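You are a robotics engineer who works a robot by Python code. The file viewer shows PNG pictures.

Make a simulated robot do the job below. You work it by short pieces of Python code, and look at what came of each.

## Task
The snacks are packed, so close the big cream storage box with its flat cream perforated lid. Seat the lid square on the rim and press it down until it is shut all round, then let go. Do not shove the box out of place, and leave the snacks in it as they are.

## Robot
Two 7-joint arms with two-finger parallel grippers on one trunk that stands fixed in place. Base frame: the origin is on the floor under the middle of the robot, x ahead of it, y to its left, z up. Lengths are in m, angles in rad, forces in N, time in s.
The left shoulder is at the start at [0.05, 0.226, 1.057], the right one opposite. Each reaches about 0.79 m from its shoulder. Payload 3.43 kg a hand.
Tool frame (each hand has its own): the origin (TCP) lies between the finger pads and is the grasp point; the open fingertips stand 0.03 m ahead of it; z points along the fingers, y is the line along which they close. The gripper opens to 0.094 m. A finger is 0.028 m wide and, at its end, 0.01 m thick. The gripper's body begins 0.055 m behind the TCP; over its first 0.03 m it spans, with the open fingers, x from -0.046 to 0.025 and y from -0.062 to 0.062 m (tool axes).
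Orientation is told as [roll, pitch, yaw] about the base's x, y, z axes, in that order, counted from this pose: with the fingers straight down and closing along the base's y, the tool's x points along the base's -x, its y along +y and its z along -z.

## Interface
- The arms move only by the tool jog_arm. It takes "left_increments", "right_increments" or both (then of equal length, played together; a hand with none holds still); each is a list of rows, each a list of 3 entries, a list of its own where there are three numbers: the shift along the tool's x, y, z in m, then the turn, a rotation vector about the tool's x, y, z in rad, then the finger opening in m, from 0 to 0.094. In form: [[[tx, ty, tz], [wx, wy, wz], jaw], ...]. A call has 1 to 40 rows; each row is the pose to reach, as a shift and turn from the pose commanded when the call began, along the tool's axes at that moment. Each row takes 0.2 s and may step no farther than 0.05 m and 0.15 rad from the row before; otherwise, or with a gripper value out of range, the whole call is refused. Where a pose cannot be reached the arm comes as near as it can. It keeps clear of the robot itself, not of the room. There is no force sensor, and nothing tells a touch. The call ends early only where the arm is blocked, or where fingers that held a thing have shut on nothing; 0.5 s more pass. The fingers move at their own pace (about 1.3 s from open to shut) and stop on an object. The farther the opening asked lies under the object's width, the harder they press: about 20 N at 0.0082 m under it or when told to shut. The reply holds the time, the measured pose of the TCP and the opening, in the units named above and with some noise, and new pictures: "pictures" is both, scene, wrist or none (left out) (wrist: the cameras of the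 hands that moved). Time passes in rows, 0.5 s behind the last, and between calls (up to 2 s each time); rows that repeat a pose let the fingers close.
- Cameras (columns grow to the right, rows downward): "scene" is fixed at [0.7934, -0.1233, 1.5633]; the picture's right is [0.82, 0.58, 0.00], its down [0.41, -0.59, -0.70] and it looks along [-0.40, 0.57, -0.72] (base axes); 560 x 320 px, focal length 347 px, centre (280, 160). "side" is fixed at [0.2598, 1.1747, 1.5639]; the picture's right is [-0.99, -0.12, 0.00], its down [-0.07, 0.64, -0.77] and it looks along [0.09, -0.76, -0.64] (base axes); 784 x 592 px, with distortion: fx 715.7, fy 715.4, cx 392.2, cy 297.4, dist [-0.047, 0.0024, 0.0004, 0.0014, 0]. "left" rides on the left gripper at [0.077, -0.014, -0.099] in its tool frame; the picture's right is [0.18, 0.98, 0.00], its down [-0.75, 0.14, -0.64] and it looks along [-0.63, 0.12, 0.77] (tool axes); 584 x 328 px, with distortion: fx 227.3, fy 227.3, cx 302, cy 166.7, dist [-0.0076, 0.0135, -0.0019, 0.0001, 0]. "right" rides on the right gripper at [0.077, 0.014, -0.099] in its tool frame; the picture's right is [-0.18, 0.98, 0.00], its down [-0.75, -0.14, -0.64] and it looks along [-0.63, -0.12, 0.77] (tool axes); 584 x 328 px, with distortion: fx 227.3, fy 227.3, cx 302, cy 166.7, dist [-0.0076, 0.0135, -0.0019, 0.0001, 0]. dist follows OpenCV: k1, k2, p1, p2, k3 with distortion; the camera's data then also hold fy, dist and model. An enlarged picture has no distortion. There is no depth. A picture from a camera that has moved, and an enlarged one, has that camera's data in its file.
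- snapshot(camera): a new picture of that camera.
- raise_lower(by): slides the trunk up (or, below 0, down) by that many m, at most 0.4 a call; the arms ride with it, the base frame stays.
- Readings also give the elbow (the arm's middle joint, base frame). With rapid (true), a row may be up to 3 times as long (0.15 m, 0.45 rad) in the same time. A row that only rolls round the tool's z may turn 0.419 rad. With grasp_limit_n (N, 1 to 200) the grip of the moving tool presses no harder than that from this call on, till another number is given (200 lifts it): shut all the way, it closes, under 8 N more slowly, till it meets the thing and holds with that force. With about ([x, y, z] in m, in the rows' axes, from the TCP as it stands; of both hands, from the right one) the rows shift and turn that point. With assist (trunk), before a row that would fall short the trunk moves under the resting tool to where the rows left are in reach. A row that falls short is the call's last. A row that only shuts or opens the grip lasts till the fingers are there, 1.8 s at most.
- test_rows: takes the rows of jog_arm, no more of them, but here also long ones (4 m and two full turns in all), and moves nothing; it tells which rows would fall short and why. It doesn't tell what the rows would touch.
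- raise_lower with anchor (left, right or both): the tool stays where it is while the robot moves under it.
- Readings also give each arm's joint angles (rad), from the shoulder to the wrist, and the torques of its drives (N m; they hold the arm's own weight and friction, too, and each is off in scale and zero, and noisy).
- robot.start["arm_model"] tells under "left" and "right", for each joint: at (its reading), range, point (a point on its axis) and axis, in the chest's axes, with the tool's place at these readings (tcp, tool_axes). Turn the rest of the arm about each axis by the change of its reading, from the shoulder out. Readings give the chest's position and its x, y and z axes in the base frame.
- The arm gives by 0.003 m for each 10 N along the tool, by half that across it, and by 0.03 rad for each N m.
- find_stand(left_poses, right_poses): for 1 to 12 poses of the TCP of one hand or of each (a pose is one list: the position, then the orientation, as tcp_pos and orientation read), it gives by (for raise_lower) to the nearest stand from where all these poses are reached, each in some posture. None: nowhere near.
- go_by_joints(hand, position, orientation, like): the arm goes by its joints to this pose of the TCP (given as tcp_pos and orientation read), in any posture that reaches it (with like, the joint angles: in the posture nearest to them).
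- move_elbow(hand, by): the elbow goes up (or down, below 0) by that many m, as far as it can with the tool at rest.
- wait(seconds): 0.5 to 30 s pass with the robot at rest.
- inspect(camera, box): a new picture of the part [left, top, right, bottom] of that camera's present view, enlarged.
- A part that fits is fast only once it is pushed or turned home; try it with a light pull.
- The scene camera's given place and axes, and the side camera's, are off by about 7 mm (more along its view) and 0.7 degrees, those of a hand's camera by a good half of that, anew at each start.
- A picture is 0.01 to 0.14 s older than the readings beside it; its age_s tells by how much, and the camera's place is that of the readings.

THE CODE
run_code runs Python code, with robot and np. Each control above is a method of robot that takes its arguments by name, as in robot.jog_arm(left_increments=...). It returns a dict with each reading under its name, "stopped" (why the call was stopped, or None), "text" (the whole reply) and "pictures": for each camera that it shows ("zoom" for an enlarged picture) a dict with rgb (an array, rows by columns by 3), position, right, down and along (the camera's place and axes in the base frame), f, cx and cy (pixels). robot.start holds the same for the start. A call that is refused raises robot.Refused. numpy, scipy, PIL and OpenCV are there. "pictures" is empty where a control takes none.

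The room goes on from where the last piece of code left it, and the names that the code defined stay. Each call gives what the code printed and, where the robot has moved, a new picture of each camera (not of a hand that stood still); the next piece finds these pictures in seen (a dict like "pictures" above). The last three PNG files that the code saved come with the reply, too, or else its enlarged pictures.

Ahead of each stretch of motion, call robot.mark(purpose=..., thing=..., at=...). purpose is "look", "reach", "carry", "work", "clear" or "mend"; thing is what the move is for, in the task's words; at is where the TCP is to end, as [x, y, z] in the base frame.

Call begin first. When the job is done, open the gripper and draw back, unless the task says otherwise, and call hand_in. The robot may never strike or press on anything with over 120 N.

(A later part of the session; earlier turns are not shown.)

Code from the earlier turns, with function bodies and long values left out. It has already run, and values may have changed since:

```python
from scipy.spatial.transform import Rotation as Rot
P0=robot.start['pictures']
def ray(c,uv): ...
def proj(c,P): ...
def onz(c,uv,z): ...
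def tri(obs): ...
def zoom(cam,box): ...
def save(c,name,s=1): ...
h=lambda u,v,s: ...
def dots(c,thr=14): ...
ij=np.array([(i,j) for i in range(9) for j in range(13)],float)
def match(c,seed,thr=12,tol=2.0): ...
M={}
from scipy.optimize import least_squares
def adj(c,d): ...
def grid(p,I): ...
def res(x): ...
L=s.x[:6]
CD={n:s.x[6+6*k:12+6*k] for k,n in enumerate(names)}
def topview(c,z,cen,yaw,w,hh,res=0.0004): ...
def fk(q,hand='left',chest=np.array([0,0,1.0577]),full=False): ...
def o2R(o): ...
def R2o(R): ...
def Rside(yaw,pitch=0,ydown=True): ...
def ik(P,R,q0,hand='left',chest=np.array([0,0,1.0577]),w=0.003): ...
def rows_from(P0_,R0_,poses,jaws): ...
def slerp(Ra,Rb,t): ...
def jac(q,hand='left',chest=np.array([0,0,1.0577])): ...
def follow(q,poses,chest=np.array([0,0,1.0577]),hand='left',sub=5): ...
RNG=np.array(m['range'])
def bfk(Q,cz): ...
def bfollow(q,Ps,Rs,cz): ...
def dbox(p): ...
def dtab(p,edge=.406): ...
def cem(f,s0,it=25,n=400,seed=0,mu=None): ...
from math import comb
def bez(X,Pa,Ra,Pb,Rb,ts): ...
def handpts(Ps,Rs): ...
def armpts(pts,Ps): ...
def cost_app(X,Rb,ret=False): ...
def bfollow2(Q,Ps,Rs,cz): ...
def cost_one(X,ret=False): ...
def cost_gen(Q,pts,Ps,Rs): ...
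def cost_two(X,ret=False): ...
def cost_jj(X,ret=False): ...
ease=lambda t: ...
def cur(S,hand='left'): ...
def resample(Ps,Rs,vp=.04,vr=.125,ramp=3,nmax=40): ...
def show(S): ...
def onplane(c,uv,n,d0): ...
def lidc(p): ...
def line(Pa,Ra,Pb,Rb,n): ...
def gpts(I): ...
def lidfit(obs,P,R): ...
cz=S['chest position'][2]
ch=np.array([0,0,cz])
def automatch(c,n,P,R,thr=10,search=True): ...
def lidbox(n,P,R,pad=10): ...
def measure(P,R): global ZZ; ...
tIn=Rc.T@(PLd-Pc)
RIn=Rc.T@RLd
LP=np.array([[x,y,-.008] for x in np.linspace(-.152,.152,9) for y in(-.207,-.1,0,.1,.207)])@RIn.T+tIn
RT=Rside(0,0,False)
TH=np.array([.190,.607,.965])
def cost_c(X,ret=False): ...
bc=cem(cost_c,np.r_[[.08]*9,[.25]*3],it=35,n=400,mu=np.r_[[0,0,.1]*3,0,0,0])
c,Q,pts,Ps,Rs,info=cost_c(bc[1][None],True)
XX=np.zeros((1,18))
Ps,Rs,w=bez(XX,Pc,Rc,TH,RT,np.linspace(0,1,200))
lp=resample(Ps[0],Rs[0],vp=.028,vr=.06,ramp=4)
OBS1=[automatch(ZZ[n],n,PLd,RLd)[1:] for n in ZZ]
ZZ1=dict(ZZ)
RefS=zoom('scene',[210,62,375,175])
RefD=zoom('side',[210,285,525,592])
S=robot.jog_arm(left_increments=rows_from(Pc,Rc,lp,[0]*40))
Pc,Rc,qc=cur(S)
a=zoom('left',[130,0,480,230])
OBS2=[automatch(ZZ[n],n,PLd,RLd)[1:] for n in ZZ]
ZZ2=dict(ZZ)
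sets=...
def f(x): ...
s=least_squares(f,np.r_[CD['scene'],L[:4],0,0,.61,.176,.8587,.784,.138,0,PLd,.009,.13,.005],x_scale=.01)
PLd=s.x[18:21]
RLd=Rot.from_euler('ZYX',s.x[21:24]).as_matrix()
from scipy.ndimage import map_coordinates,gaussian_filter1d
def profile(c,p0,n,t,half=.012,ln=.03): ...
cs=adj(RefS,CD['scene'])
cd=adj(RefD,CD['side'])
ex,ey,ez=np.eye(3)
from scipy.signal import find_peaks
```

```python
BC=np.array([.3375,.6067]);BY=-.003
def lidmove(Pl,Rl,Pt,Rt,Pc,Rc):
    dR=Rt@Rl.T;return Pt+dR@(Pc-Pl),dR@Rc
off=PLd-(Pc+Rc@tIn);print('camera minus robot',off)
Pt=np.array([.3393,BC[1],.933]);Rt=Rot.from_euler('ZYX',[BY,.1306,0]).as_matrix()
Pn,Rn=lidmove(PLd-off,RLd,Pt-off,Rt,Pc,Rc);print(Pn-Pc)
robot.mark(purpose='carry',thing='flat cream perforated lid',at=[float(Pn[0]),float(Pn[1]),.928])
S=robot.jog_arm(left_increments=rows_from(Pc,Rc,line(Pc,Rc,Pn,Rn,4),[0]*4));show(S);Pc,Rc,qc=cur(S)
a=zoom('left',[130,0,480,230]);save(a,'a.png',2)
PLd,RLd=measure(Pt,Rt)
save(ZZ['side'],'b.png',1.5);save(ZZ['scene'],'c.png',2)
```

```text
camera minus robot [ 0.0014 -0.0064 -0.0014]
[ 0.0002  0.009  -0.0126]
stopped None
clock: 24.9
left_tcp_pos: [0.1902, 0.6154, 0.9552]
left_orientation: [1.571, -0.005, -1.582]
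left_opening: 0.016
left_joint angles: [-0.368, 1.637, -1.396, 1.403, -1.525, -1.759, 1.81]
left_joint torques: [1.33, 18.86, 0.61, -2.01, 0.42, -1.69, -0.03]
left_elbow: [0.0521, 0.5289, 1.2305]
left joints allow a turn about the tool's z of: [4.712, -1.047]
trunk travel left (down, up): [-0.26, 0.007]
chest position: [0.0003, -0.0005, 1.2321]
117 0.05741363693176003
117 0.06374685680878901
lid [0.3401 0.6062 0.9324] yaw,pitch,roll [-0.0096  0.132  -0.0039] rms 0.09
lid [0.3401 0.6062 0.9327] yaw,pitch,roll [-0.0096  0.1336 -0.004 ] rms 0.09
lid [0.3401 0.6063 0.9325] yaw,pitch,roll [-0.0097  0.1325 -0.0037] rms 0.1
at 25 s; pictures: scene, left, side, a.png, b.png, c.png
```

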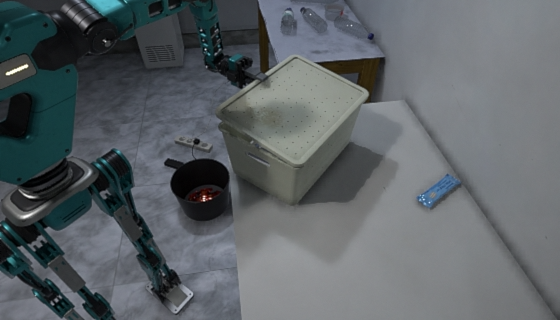

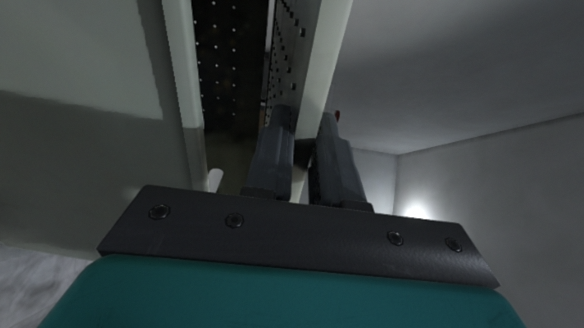

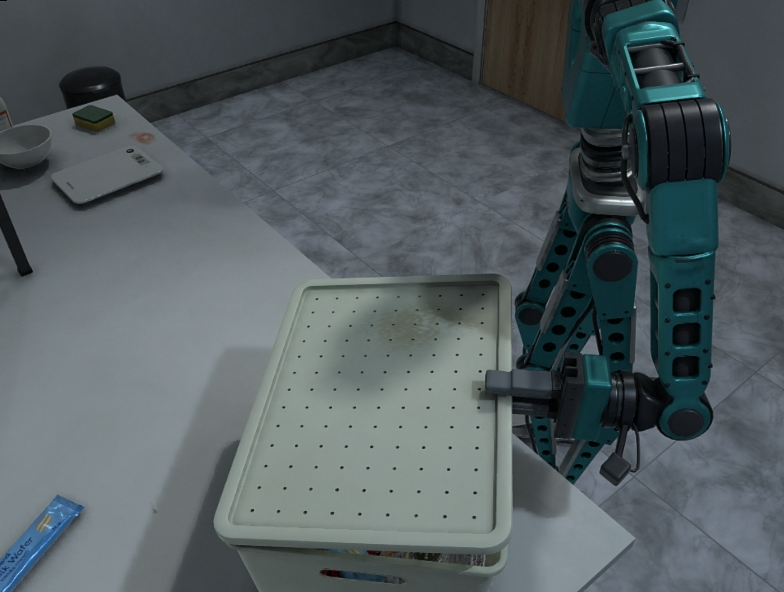

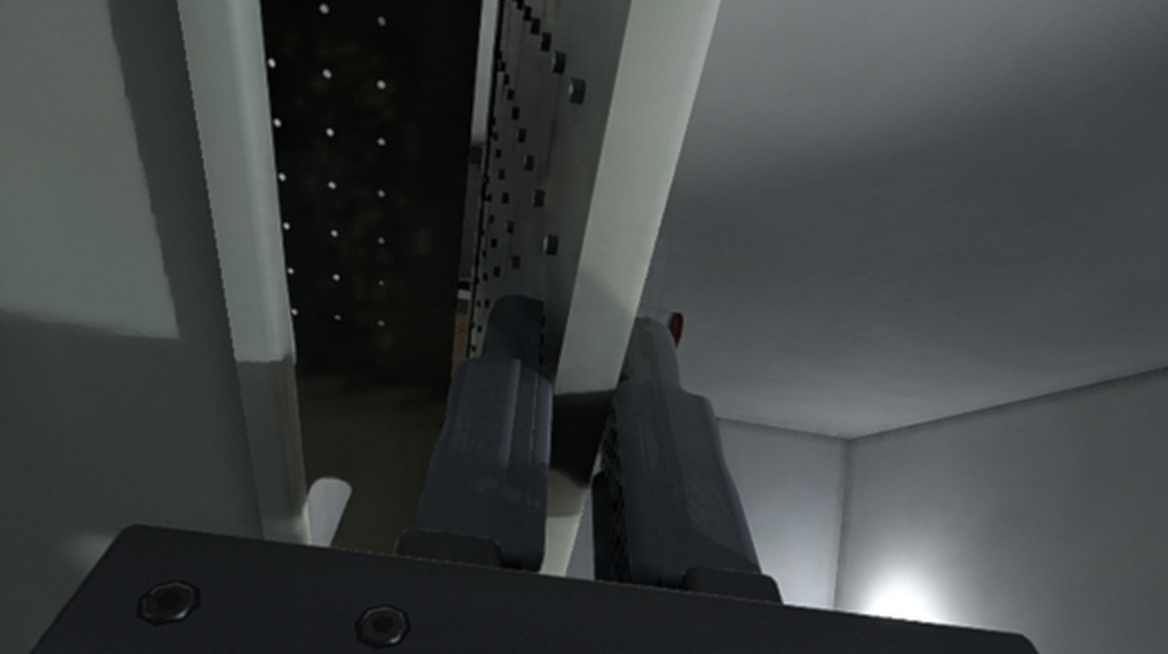

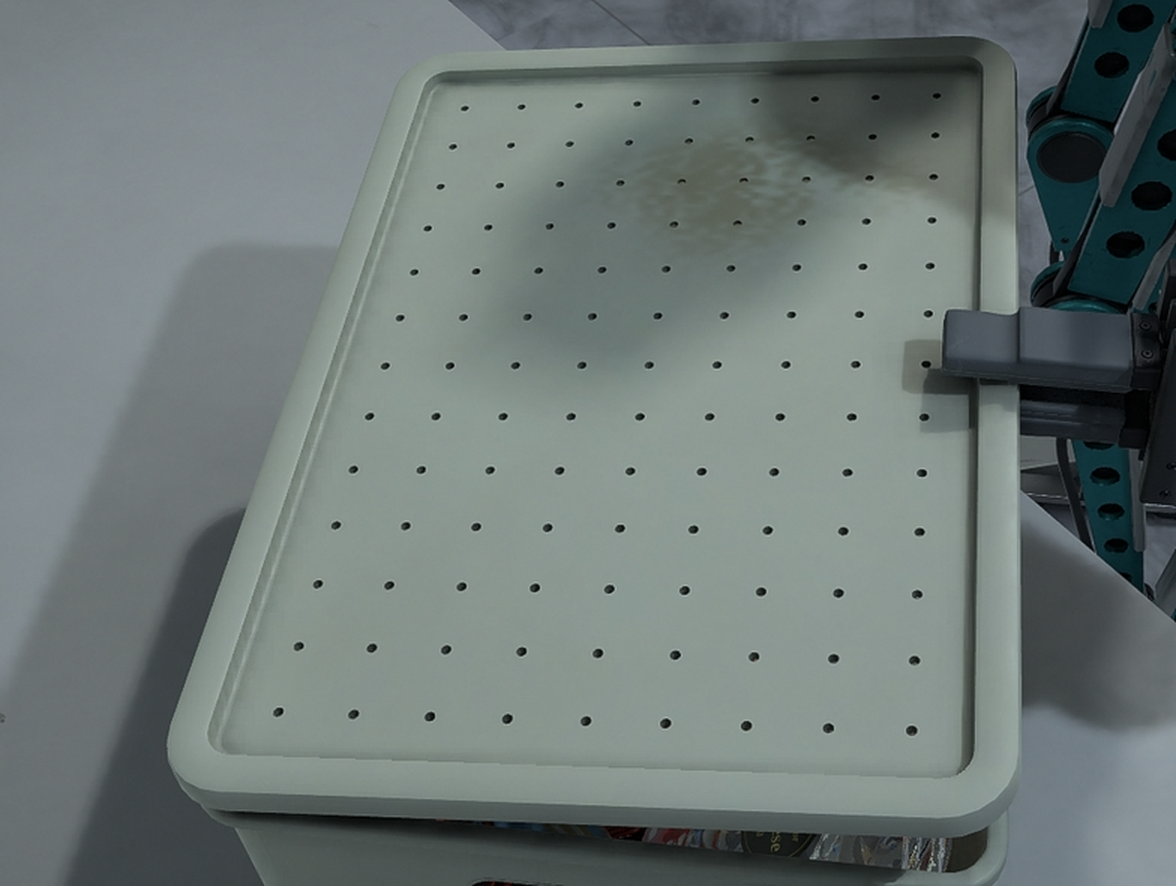

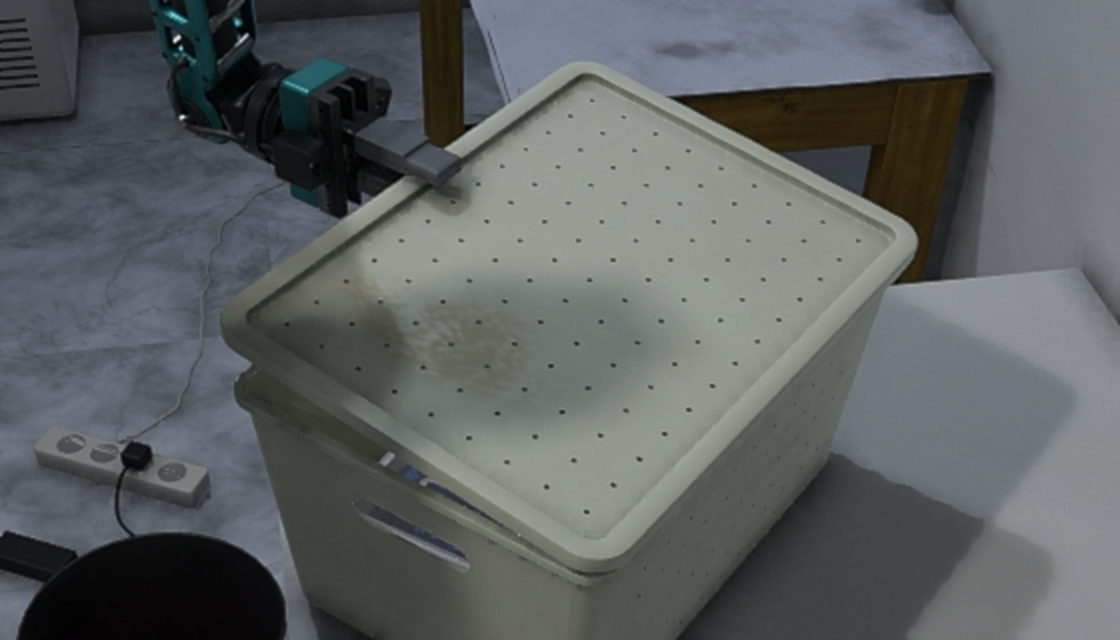

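```python
ca=adj(a,CD['left'])
def tool(p): return Rc.T@(p-Pc)
for nm,uv in(('thick out front',(460,360)),('thick out',(437,455)),('thick out back',(413,528)),('thin out back',(483,357)),('thin out tip',(493,303)),('tip in',(541,299)),('pad back',(552,385)),('pad back2',(545,550)),('upper tip in',(637,319)),('upper tip out',(668,325))):
    print(nm,tool(onplane(ca,h(*uv,2),Rc[:,0],Rc[:,0]@Pc+.014)))
for nm,uv,x in(('rim top',(262,2),.1945),('rim top',(303,530),.1945),('rim bot',(179,2),.1885),('rim bot',(262,530),.1885),('far rim',(478,10),.478),('far rim',(452,350),.478)):
    print(nm,onplane(ca,h(*uv,2),ex,x))
```

```text
thick out front [ 0.014  -0.0217  0.0026]
thick out [ 0.014  -0.0214 -0.0245]
thick out back [ 0.014  -0.022  -0.0395]
thin out back [ 0.014  -0.0179  0.0049]
thin out tip [ 0.014  -0.0182  0.027 ]
tip in [ 0.014  -0.0084  0.0328]
pad back [ 0.014  -0.0052 -0.0008]
pad back2 [ 0.014  -0.0052 -0.0404]
upper tip in [0.014  0.0127 0.0312]
upper tip out [0.014  0.0196 0.0309]
rim top [0.1945 0.6757 0.9047]
rim top [0.1945 0.5786 0.9024]
rim bot [0.1885 0.6747 0.8972]
rim bot [0.1885 0.5836 0.8964]
far rim [0.478  0.6504 0.9026]
far rim [0.478  0.461  0.9029]
at 25 s; pictures: none, as the robot has not moved
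```

```python
dR=Rot.from_rotvec([.002,0,.0045]).as_matrix();dP=np.array([-.0009,0,-.026])
fr=[.5,1,1,1,1,1,1];fz=[.05,.17,.37,.6,.8,.94,1]
lp=[(Pc+dP*[a_,a_,b_],slerp(Rc,dR@Rc,a_)) for a_,b_ in zip(fr,fz)]
robot.mark(purpose='carry',thing='flat cream perforated lid',at=[float(v) for v in Pc+dP])
S=robot.jog_arm(left_increments=rows_from(Pc,Rc,lp,[0]*7));show(S);Pc,Rc,qc=cur(S)
a=zoom('left',[130,0,480,230]);save(a,'a.png',2)
PLd,RLd=measure(np.array([.3393,.6067,.912]),Rot.from_euler('ZYX',[BY,.1,0]).as_matrix())
save(ZZ['side'],'b.png',1.5);save(ZZ['scene'],'c.png',2)
```

```text
stopped None
clock: 26.5
left_tcp_pos: [0.1885, 0.6148, 0.93]
left_orientation: [1.585, -0.001, -1.581]
left_opening: 0.0161
left_joint angles: [-0.354, 1.541, -1.377, 1.304, -1.545, -1.745, 1.812]
left_joint torques: [0.83, 18.45, 0.93, -2.06, 0.35, -0.96, -0.01]
left_elbow: [0.0429, 0.5304, 1.2025]
left joints allow a turn about the tool's z of: [4.712, -1.047]
trunk travel left (down, up): [-0.26, 0.007]
chest position: [0.0001, -0.0007, 1.2322]
117 0.053762565680908335
117 0.06284307289602734
lid [0.3387 0.6069 0.9119] yaw,pitch,roll [-0.0074  0.1032 -0.0005] rms 0.09
lid [0.3388 0.6067 0.9121] yaw,pitch,roll [-0.0072  0.1049 -0.0009] rms 0.08
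lid [0.3387 0.6069 0.912 ] yaw,pitch,roll [-0.0075  0.1037 -0.0005] rms 0.09
at 27 s; pictures: scene, left, side, a.png, b.png, c.png
```

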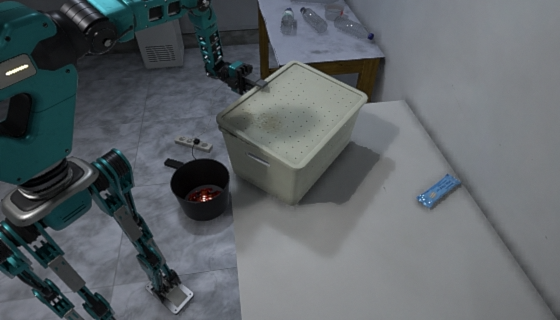

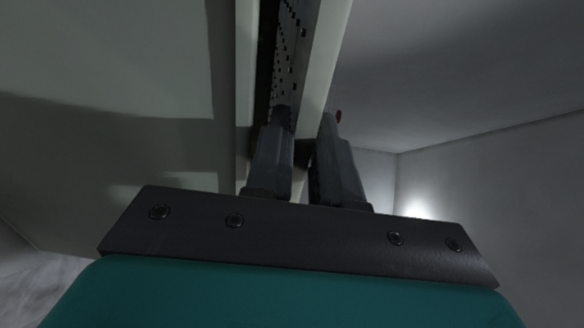

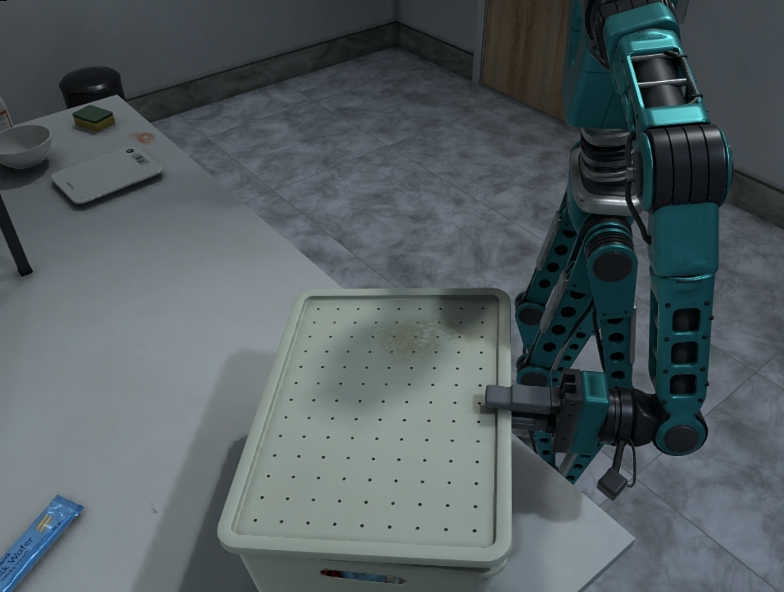

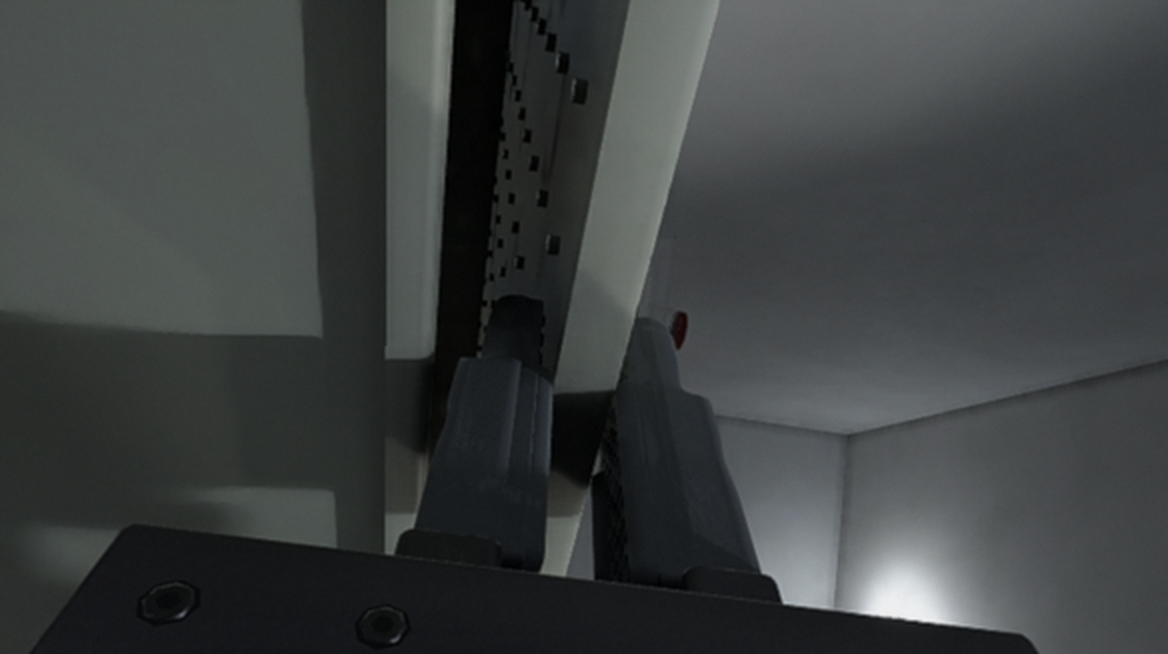

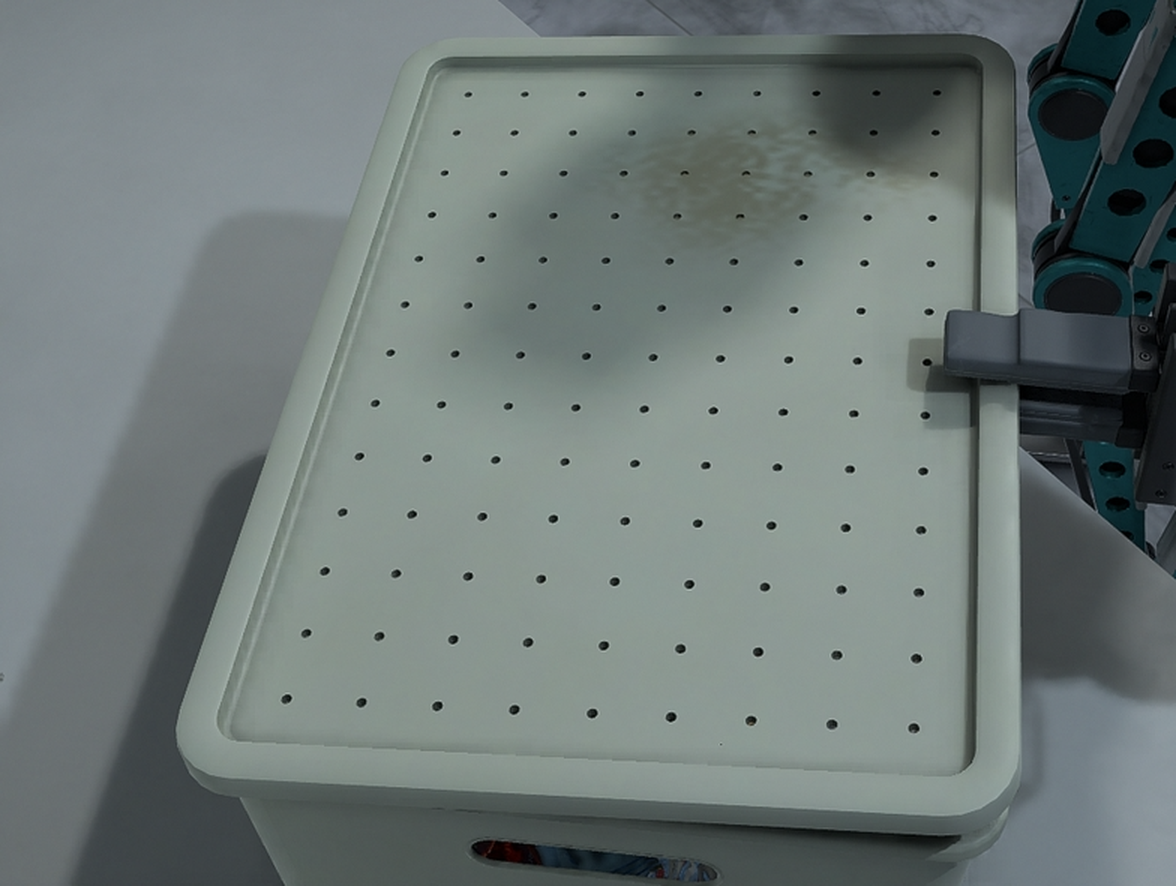

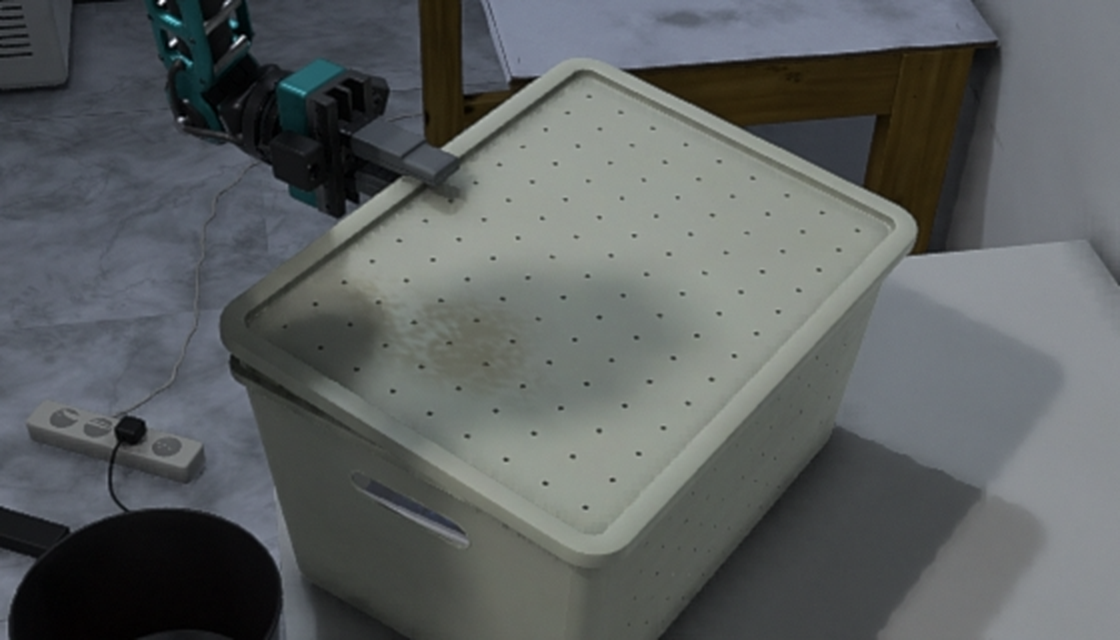

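```python
d=[(0,0),(-.002,.0005),(-.006,.0005),(-.012,0),(-.018,-.001),(-.024,-.0015),(-.029,-.002),(-.032,-.002),(-.033,-.004),(-.0335,-.008),(-.034,-.012),(-.036,-.016),(-.041,-.018),(-.047,-.018),(-.05,-.017)]
jw=[.022]*11+[.026,.03,.03,.03]
lp=[(Pc+np.array([x,0,z]),Rc) for x,z in d]
rows=rows_from(Pc,Rc,lp,jw);t=robot.test_rows(left_increments=rows)['text'];print(t)
if t.startswith('every'):
    robot.mark(purpose='clear',thing='flat cream perforated lid',at=[float(v) for v in lp[-1][0]])
    S=robot.jog_arm(left_increments=rows);show(S);Pc,Rc,qc=cur(S)
    a=zoom('left',[130,0,480,230]);save(a,'a.png',2)
    PLd,RLd=measure(np.array([.3375,.6067,.899]),Rot.from_euler('ZYX',[BY,0.01,0]).as_matrix())
    save(ZZ['side'],'b.png',1.5);save(ZZ['scene'],'c.png',2)
```

```text
every row is in reach
stopped None
clock: 30.2
left_tcp_pos: [0.14, 0.6159, 0.9123]
left_orientation: [1.572, 0.0, -1.58]
left_opening: 0.0297
left_joint angles: [-0.426, 1.454, -1.431, 1.203, -1.524, -1.857, 1.829]
left_joint torques: [-2.77, 16.68, -0.24, -1.91, 0.21, -1.04, -0.01]
left_elbow: [0.0295, 0.5248, 1.179]
left joints allow a turn about the tool's z of: [4.712, -1.047]
trunk travel left (down, up): [-0.26, 0.007]
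chest position: [0.0002, -0.0007, 1.2321]
117 0.05056312859151461
117 0.055252566237824846
lid [0.3374 0.6065 0.8981] yaw,pitch,roll [-0.003  -0.0009  0.0002] rms 0.08
lid [0.3374 0.6065 0.8982] yaw,pitch,roll [-0.0027  0.0006 -0.0002] rms 0.07
lid [0.3374 0.6066 0.8981] yaw,pitch,roll [-0.003  -0.0005  0.0001] rms 0.08
at 30 s; pictures: scene, left, side, a.png, b.png, c.png
```

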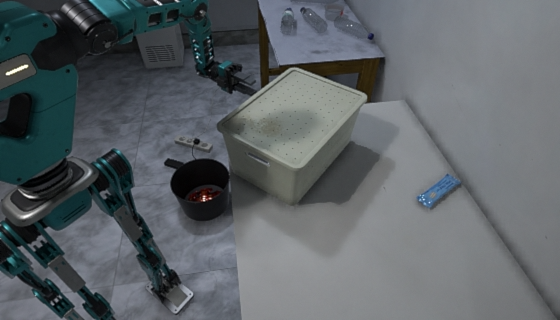

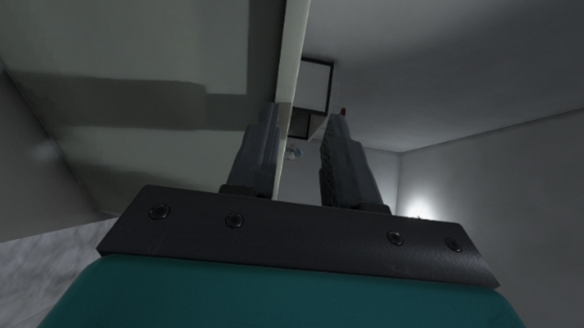

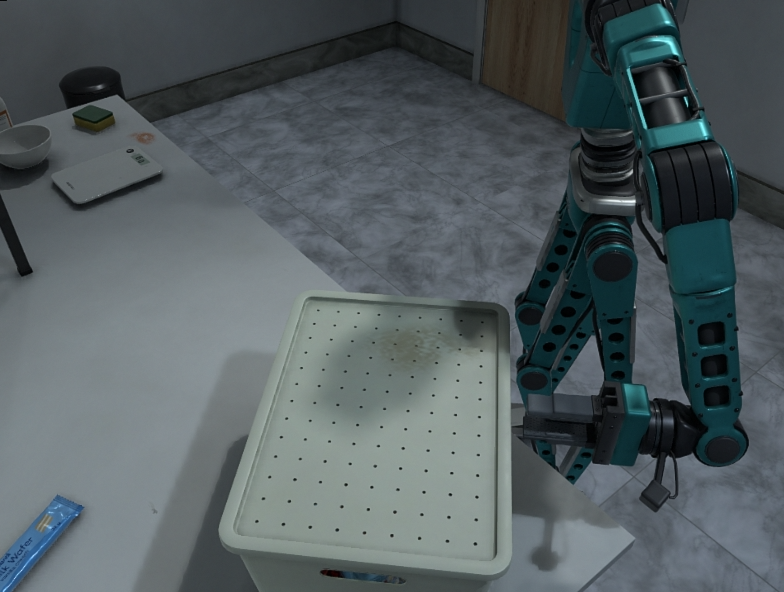

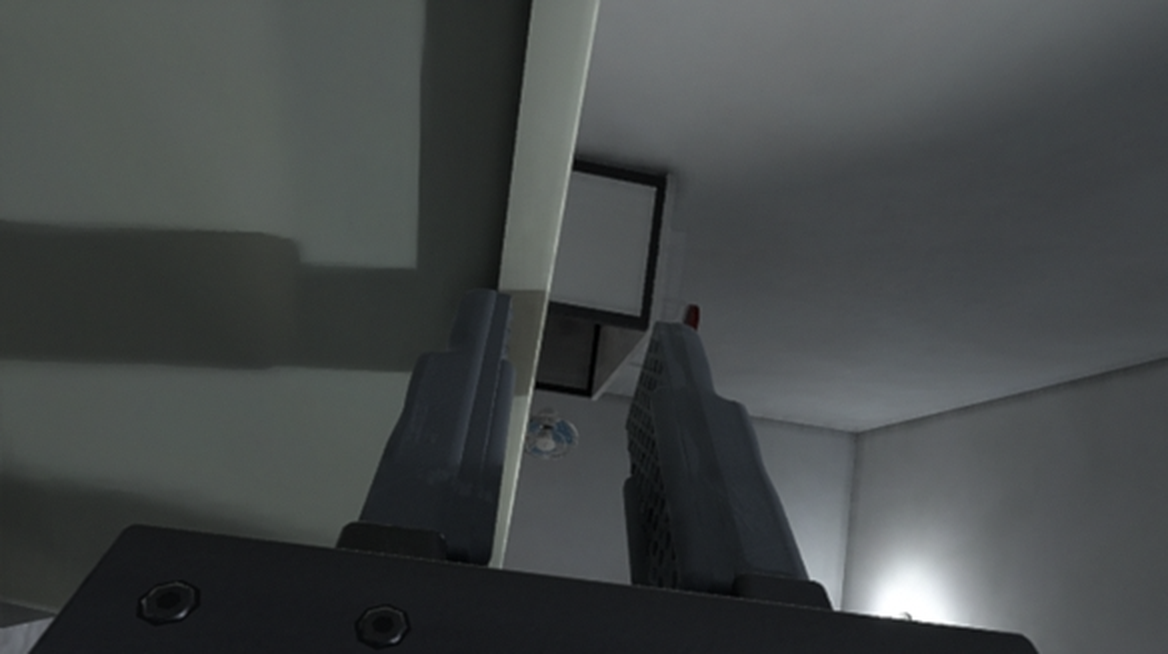

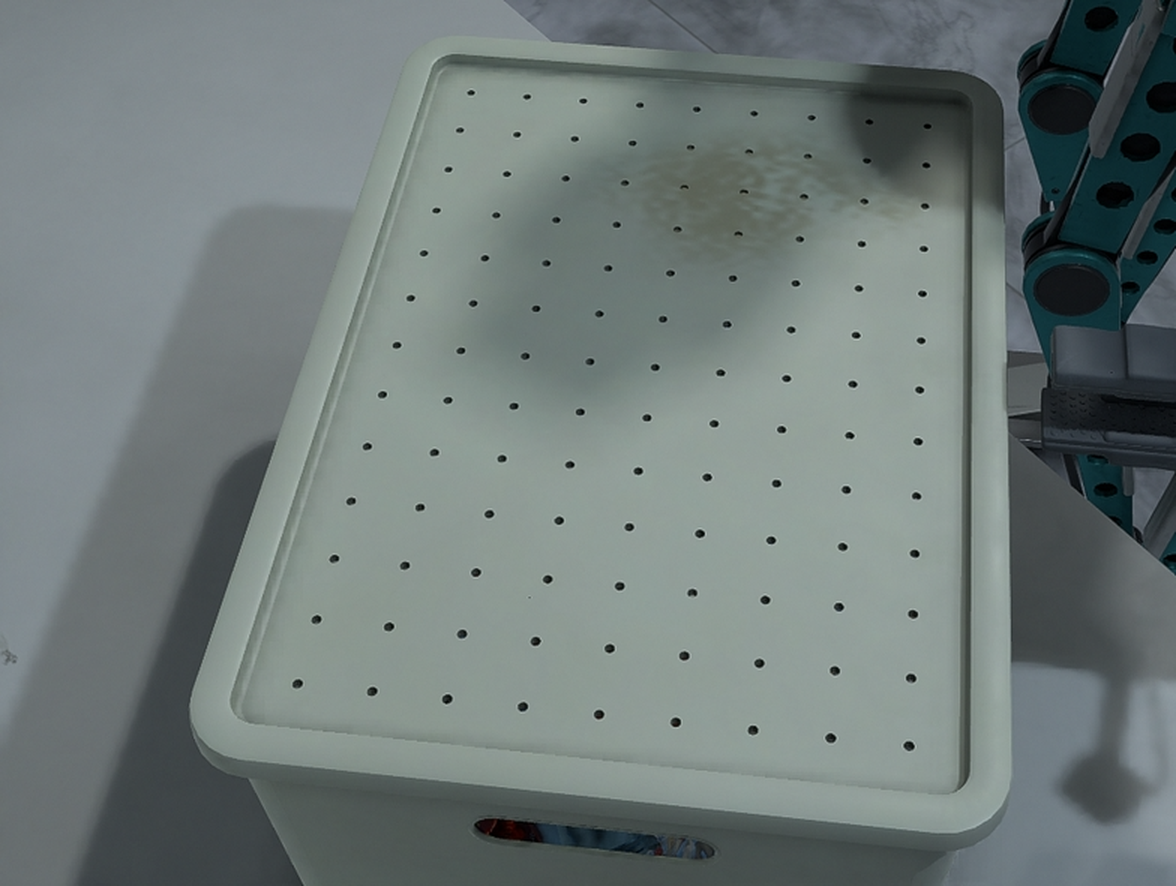

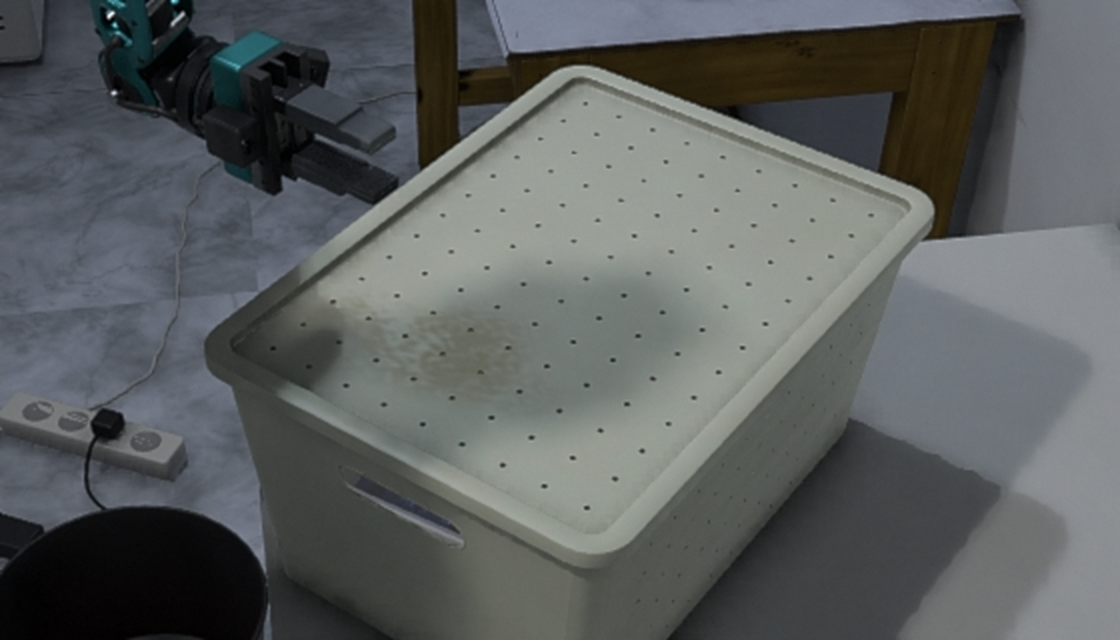

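```python
LID0=(PLd.copy(),RLd.copy());ZZ0=dict(ZZ);A0=a;S0=S
RD=Rside(0,np.pi/2,False);PA=np.array([.336,.613,.942])
t=np.linspace(0,1,120)[:,None]
cp=[Pc,Pc+[-.005,0,.09],PA+[-.03,0,.09],PA]
Ps=(1-t)**3*cp[0]+3*t*(1-t)**2*cp[1]+3*t*t*(1-t)*cp[2]+t**3*cp[3]
Rs=np.array([slerp(Rc,RD,ease(np.clip((x-.03)/.87,0,1))) for x in t[:,0]])
lp=resample(Ps,Rs,vp=.03,vr=.135);print(len(lp))
for (q,e),(P,R) in zip(follow(qc,lp,ch),lp):
    tip=P+np.array([[0,y,z] for y,z in((-.025,.031),(.025,.031),(-.03,0),(-.062,-.055))])@R.T
    print(q.round(2),P.round(3),(dbox(tip)-.005).min().round(3))
rows=rows_from(Pc,Rc,lp,[0]*40);t=robot.test_rows(left_increments=rows)['text'];print(t)
if t.startswith('every'):
    robot.mark(purpose='reach',thing='flat cream perforated lid',at=[.336,.613,.930])
    S=robot.jog_arm(left_increments=rows);show(S);Pc,Rc,qc=cur(S);tau0=np.array(S['left_joint torques'])
    PP=np.array([Pc[0],Pc[1],.920])
    robot.mark(purpose='work',thing='flat cream perforated lid',at=[.336,.613,.928])
    S=robot.jog_arm(left_increments=rows_from(Pc,Rc,line(Pc,Rc,PP,Rc,6),[0]*6));show(S);Pc,Rc,qc=cur(S)
    def force(S,tau0):
        J=jac(np.array(S['left_joint angles']),chest=ch)[2][:3];return np.linalg.lstsq(J.T,np.array(S['left_joint torques'])-tau0,rcond=None)[0]
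    print('force',force(S,tau0))
    PLd,RLd=measure(*LID0)
    save(ZZ['side'],'b.png',1.5);save(ZZ['scene'],'c.png',2)
```

```text
17
[-0.43  1.48 -1.43  1.24 -1.52 -1.86  1.83] [0.14  0.616 0.922] 0.014
[-0.45  1.57 -1.45  1.33 -1.51 -1.85  1.81] [0.145 0.616 0.94 ] 0.016
[-0.46  1.72 -1.46  1.48 -1.52 -1.75  1.81] [0.157 0.616 0.96 ] 0.026
[-0.48  1.85 -1.45  1.59 -1.53 -1.63  1.82] [0.169 0.615 0.972] 0.034
[-0.5   1.96 -1.42  1.67 -1.54 -1.51  1.86] [0.181 0.615 0.979] 0.039
[-0.53  2.07 -1.38  1.73 -1.55 -1.38  1.91] [0.193 0.615 0.985] 0.043
[-0.58  2.17 -1.34  1.77 -1.57 -1.26  1.97] [0.204 0.615 0.99 ] 0.046
[-0.63  2.27 -1.28  1.79 -1.59 -1.14  2.06] [0.217 0.615 0.993] 0.048
[-0.7   2.36 -1.23  1.8  -1.63 -1.05  2.18] [0.229 0.614 0.995] 0.05
[-0.78  2.45 -1.18  1.78 -1.69 -0.97  2.32] [0.242 0.614 0.996] 0.052
[-0.87  2.54 -1.13  1.74 -1.76 -0.93  2.49] [0.256 0.614 0.996] 0.053
[-0.83  2.55 -1.05  1.68 -2.01 -0.8   2.74] [0.271 0.614 0.994] 0.053
[-0.88  2.55 -0.97  1.59 -2.24 -0.75  2.99] [0.289 0.613 0.989] 0.05
[-1.08  2.55 -0.96  1.5  -2.17 -0.82  2.99] [0.312 0.613 0.976] 0.04
[-1.13  2.55 -0.93  1.49 -2.15 -0.8   2.99] [0.326 0.613 0.961] 0.025
[-1.13  2.55 -0.9   1.5  -2.15 -0.77  2.99] [0.333 0.613 0.949] 0.013
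[-1.13  2.55 -0.88  1.51 -2.15 -0.75  2.99] [0.336 0.613 0.942] 0.006
left hand would fall short: row 14, 15, 16, 17 (row 14: joint 2, 7 at its end (1 is at the shoulder); short by 0.027 m and 0.122 rad; another posture of the arm reaches the last pose; with assist the robot looks for a place from which the rows are in reach)
at 30 s; pictures: scene, side
```

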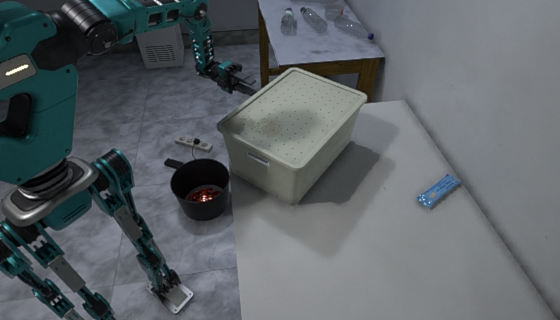

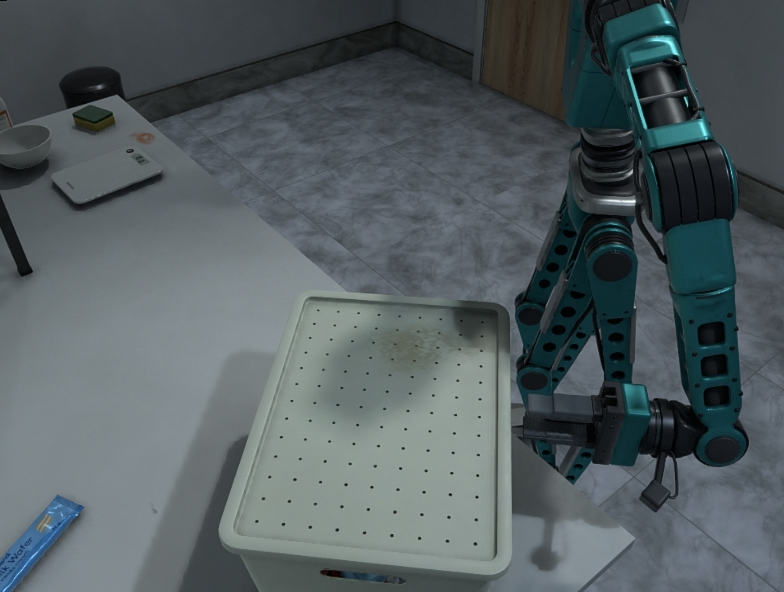

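```python
tt=np.linspace(0,1,120)
for yw in (.5,.9,1.2,1.57):
  for lead in (0,.5):
    RD=Rside(yw,np.pi/2,False)
    s_=ease(np.clip((tt-.03)/.87,0,1))
    Rs=np.array([Rot.from_euler('z',lead*2*x*(1-x)).as_matrix()@slerp(Rc,RD,x) for x in s_])
    lp=resample(Ps,Rs,vp=.03,vr=.135);o=follow(qc,lp,ch);Q=np.array([q for q,e in o])
    print(yw,lead,len(lp),Q[-1].round(2),np.minimum(Q-RNG[:,0],RNG[:,1]-Q).min().round(2),fk(Q[-1],chest=ch,full=True)[2][3].round(2),robot.test_rows(left_increments=rows_from(Pc,Rc,lp,[0]*40))['text'][:60])
```

```text
0.5 0 17 [-1.04  2.56 -0.84  1.89 -1.77 -0.5   2.98] 0.01 [0.27 0.41 1.34] left hand would fall short: row 12, 13, 14, 15, 16, 17 (row 
0.5 0.5 18 [-1.    2.56 -0.82  1.94 -1.74 -0.45  2.95] 0.0 [0.26 0.4  1.35] left hand would fall short: row 13, 14, 15, 16, 17, 18 (row 
0.9 0 18 [-0.85  2.57 -0.84  2.15 -1.48 -0.32  2.99] 0.0 [0.24 0.4  1.39] left hand would fall short: row 12, 13, 14, 15, 16, 17, 18 (
0.9 0.5 19 [ 2.22  1.57 -2.56  1.35 -1.49  1.24  2.24] 0.0 [0.07 0.53 1.23] every row is in reach
1.2 0 19 [-0.77  2.2  -0.42  1.35 -0.39  0.71  2.08] 0.02 [0.18 0.48 1.34] every row is in reach
1.2 0.5 19 [-0.08  1.56 -0.25  1.35 -1.5   1.25  2.54] 0.14 [0.07 0.53 1.22] every row is in reach
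1.57 0 20 [ 0.    1.57 -0.34  1.35 -1.5   1.25  2.91] 0.09 [0.07 0.53 1.22] every row is in reach
1.57 0.5 21 [-0.68  2.08 -0.34  1.35 -0.66  0.77  2.62] 0.14 [0.15 0.49 1.33] every row is in reach
at 30 s; pictures: scene, side
```

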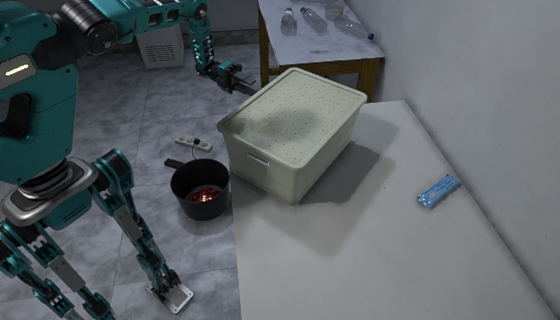

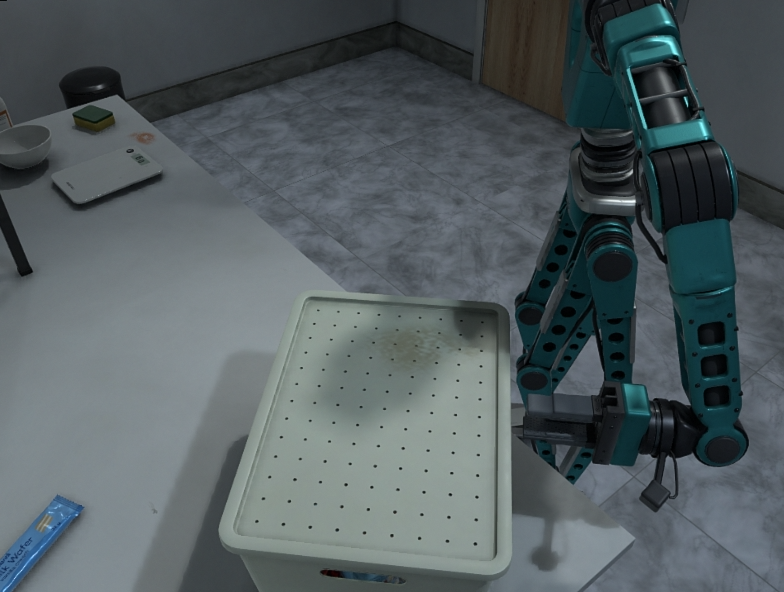

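```python
HP2=np.array([[x,y,z] for x in(-.014,.014) for y in(-.025,.025) for z in(.031,)]+[[x,y,z] for x in(-.046,.025) for y in(-.062,.062) for z in(-.055,-.11)]+[[.1,-.03,-.099],[.085,-.03,-.08],[0,-.03,0]])
def path_p(X,ts):
    n=len(X);t=ts[None,:,None];nc=3
    RDs=Rot.from_euler('z',X[:,18:19]).as_matrix()@Rside(0,np.pi/2,False)
    Ps=Pc+(PA-Pc)*t;w=Rot.from_matrix(RDs@Rc.T).as_rotvec()[:,None]*t
    for i in range(nc):
        b=comb(nc+1,i+1)*t**(i+1)*(1-t)**(nc-i);Ps=Ps+b*X[:,None,3*i:3*i+3];w=w+b*X[:,None,9+3*i:12+3*i]
    return Ps,Rot.from_rotvec(w.reshape(-1,3)).as_matrix().reshape(n,len(ts),3,3)@Rc
def cost_p(X,ret=False):
    Ps,Rs=path_p(X,np.arange(33)/32);c=0
    for dq0 in (0,1,-1):
        Q,pts,E=bfollow(qc+dq0*nul*.12,Ps,Rs,cz)
        mg=np.minimum(Q-RNG[:,0],RNG[:,1]-Q);mg=np.minimum(mg.min((1,2)),mg[:,8:].min((1,2))-.2)
        dq=np.diff(Q,axis=1);c=c+(np.sqrt((dq**2).sum((1,2))*32)*.1+10*np.maximum(.08-mg,0)+5*E.max(1))/3
        if dq0==0:Q0=Q
    hp=Ps[:,:,None]+np.einsum('nkij,pj->nkpi',Rs,HP2);cl=dbox(hp).min(2)-.005
    need=np.interp(np.arange(33),[0,8,27,32],[.011,.025,.025,.004])
    ln=np.linalg.norm(np.diff(Ps,axis=1),axis=2).sum(1);rn=(np.linalg.norm(np.diff(Rs,axis=1),axis=(2,3))/2**.5).sum(1)
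    c=c+ln+.15*rn+40*np.maximum(need-cl,0).max(1)
    return (c,Q0,Ps,Rs,cl,ln,rn) if ret else c
nul=np.linalg.svd(jac(qc,chest=ch)[2])[2][-1]
bs=[cem(cost_p,np.r_[[.04]*9,[.3]*9,.4],it=30,n=300,seed=k,mu=np.r_[[0,0,.06]*3,np.zeros(9),y0]) for k,y0 in enumerate((-.8,0,.8))]
for b in bs:
    c,Q,Ps,Rs,cl,ln,rn=cost_p(b[1][None],True);print(b[0],b[1][18],ln,rn,cl.min())
bp=min(bs,key=lambda b:b[0]);c,Q,Ps,Rs,cl,ln,rn=cost_p(bp[1][None],True)
for k in range(0,33,4):print(Q[0,k].round(2),Ps[0,k].round(3),Rs[0,k][:,2].round(2),cl[0,k].round(3))
Ps,Rs=path_p(bp[1][None],np.linspace(0,1,150));lp=resample(Ps[0],Rs[0],vp=.03,vr=.135)
rows=rows_from(Pc,Rc,lp,[0]*40);print(len(lp),robot.test_rows(left_increments=rows)['text'])
```

```text
2.8823530293584816 0.07621834557985974 [0.2517] [1.8923] 0.005700178991077766
1.1435812335371265 2.1545659375562045 [0.2456] [2.7369] 0.005999999999999871
0.9329548539823178 0.8139380056084776 [0.2559] [1.8309] 0.005999999999999871
[-0.42  1.45 -1.43  1.2  -1.52 -1.85  1.83] [0.14  0.616 0.912] [ 1.   -0.01  0.  ] 0.014
[-0.45  1.68 -1.45  1.5  -1.46 -1.76  1.81] [0.153 0.615 0.951] [ 0.99  0.06 -0.13] 0.019
[-0.42  1.84 -1.4   1.69 -1.34 -1.57  1.78] [0.189 0.621 0.965] [ 0.96  0.18 -0.22] 0.028
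[-0.39  1.96 -1.28  1.82 -1.17 -1.29  1.73] [0.232 0.628 0.968] [ 0.89  0.31 -0.34] 0.025
[-0.38  2.07 -1.12  1.9  -0.95 -0.95  1.68] [0.273 0.632 0.968] [ 0.77  0.39 -0.5 ] 0.026
[-0.42  2.2  -0.94  1.9  -0.73 -0.56  1.7 ] [0.304 0.631 0.97 ] [ 0.61  0.4  -0.69] 0.025
[-0.45  2.26 -0.78  1.78 -0.67 -0.08  1.82] [0.324 0.625 0.971] [ 0.4   0.31 -0.86] 0.026
[-0.49  2.2  -0.6   1.58 -0.62  0.42  1.84] [0.333 0.618 0.965] [ 0.18  0.15 -0.97] 0.024
[-0.71  2.12 -0.37  1.35 -0.57  0.75  1.81] [0.336 0.613 0.942] [ 0.  0. -1.] 0.006
17 every row is in reach
at 30 s; pictures: scene, side
```

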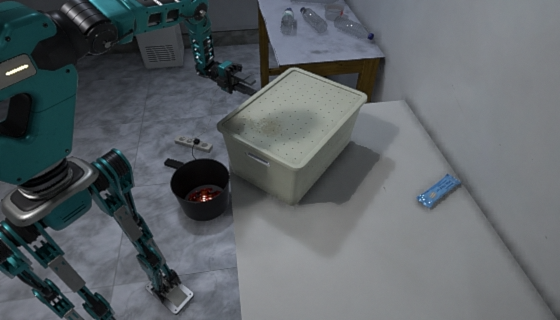

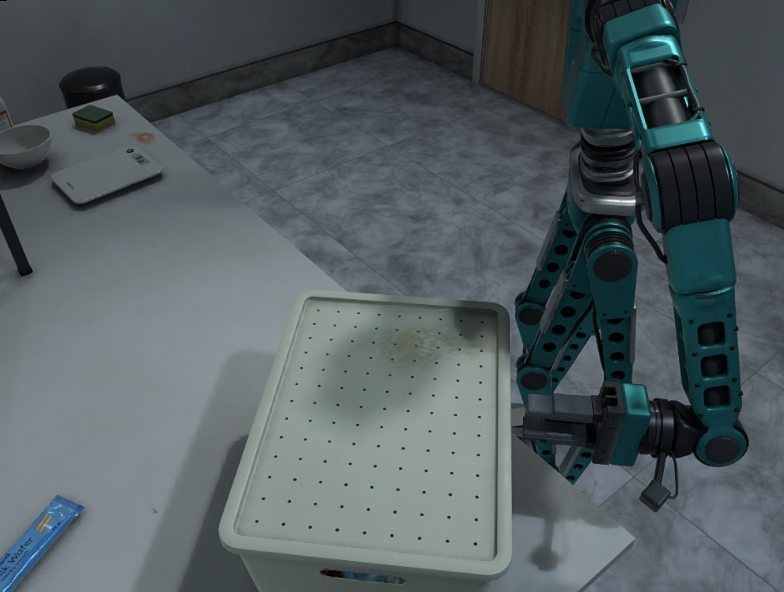

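```python
robot.mark(purpose='reach',thing='flat cream perforated lid',at=[.336,.613,.930])
S=robot.jog_arm(left_increments=rows);show(S);Pc,Rc,qc=cur(S);tau0=np.array(S['left_joint torques'])
def force(S,tau0):
    J=jac(np.array(S['left_joint angles']),chest=ch)[2][:3];return np.linalg.lstsq(J.T,np.array(S['left_joint torques'])-tau0,rcond=None)[0]
if S['stopped'] is None and np.linalg.norm(Pc-PA)<.006:
    PP=np.array([Pc[0],Pc[1],.920])
    robot.mark(purpose='work',thing='flat cream perforated lid',at=[.336,.613,.928])
    S=robot.jog_arm(left_increments=rows_from(Pc,Rc,line(Pc,Rc,PP,Rc,6),[0]*6));show(S);Pc,Rc,qc=cur(S)
    print('force',force(S,tau0))
    PLd,RLd=measure(*LID0)
    save(ZZ['side'],'b.png',1.5);save(ZZ['scene'],'c.png',2)
```

```text
stopped None
clock: 34.1
left_tcp_pos: [0.3339, 0.6127, 0.9426]
left_orientation: [0.0, 0.001, -0.758]
left_opening: 0.0
left_joint angles: [-0.705, 2.128, -0.382, 1.356, -0.559, 0.742, 1.798]
left_joint torques: [11.83, 13.05, 2.05, -4.31, 0.01, 0.0, 0.0]
left_elbow: [0.165, 0.4864, 1.3373]
left joints allow a turn about the tool's z of: [5.061, -1.92]
trunk travel left (down, up): [-0.26, 0.007]
chest position: [0.0001, -0.0006, 1.2326]
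stopped None
clock: 35.7
left_tcp_pos: [0.3345, 0.6139, 0.9274]
left_orientation: [0.004, 0.002, -0.76]
left_opening: 0.0
left_joint angles: [-0.787, 2.107, -0.325, 1.325, -0.56, 0.721, 1.796]
left_joint torques: [6.47, 8.42, 2.91, -1.66, 0.26, -0.84, 0.01]
left_elbow: [0.17, 0.4909, 1.3256]
left joints allow a turn about the tool's z of: [5.061, -1.92]
trunk travel left (down, up): [-0.26, 0.007]
chest position: [-0.001, -0.0027, 1.2324]
force [  8.3177   1.0932 -25.8887]
92 0.06887775270126358
100 0.06761679521817371
lid [0.3375 0.6067 0.8971] yaw,pitch,roll [-0.0031 -0.0007  0.0006] rms 0.11
lid [0.3375 0.6066 0.8969] yaw,pitch,roll [-0.0035  0.0005  0.0003] rms 0.1
lid [0.3376 0.6066 0.8969] yaw,pitch,roll [-0.0034 -0.0002  0.0002] rms 0.11
at 36 s; pictures: scene, left, side, b.png, c.png
```

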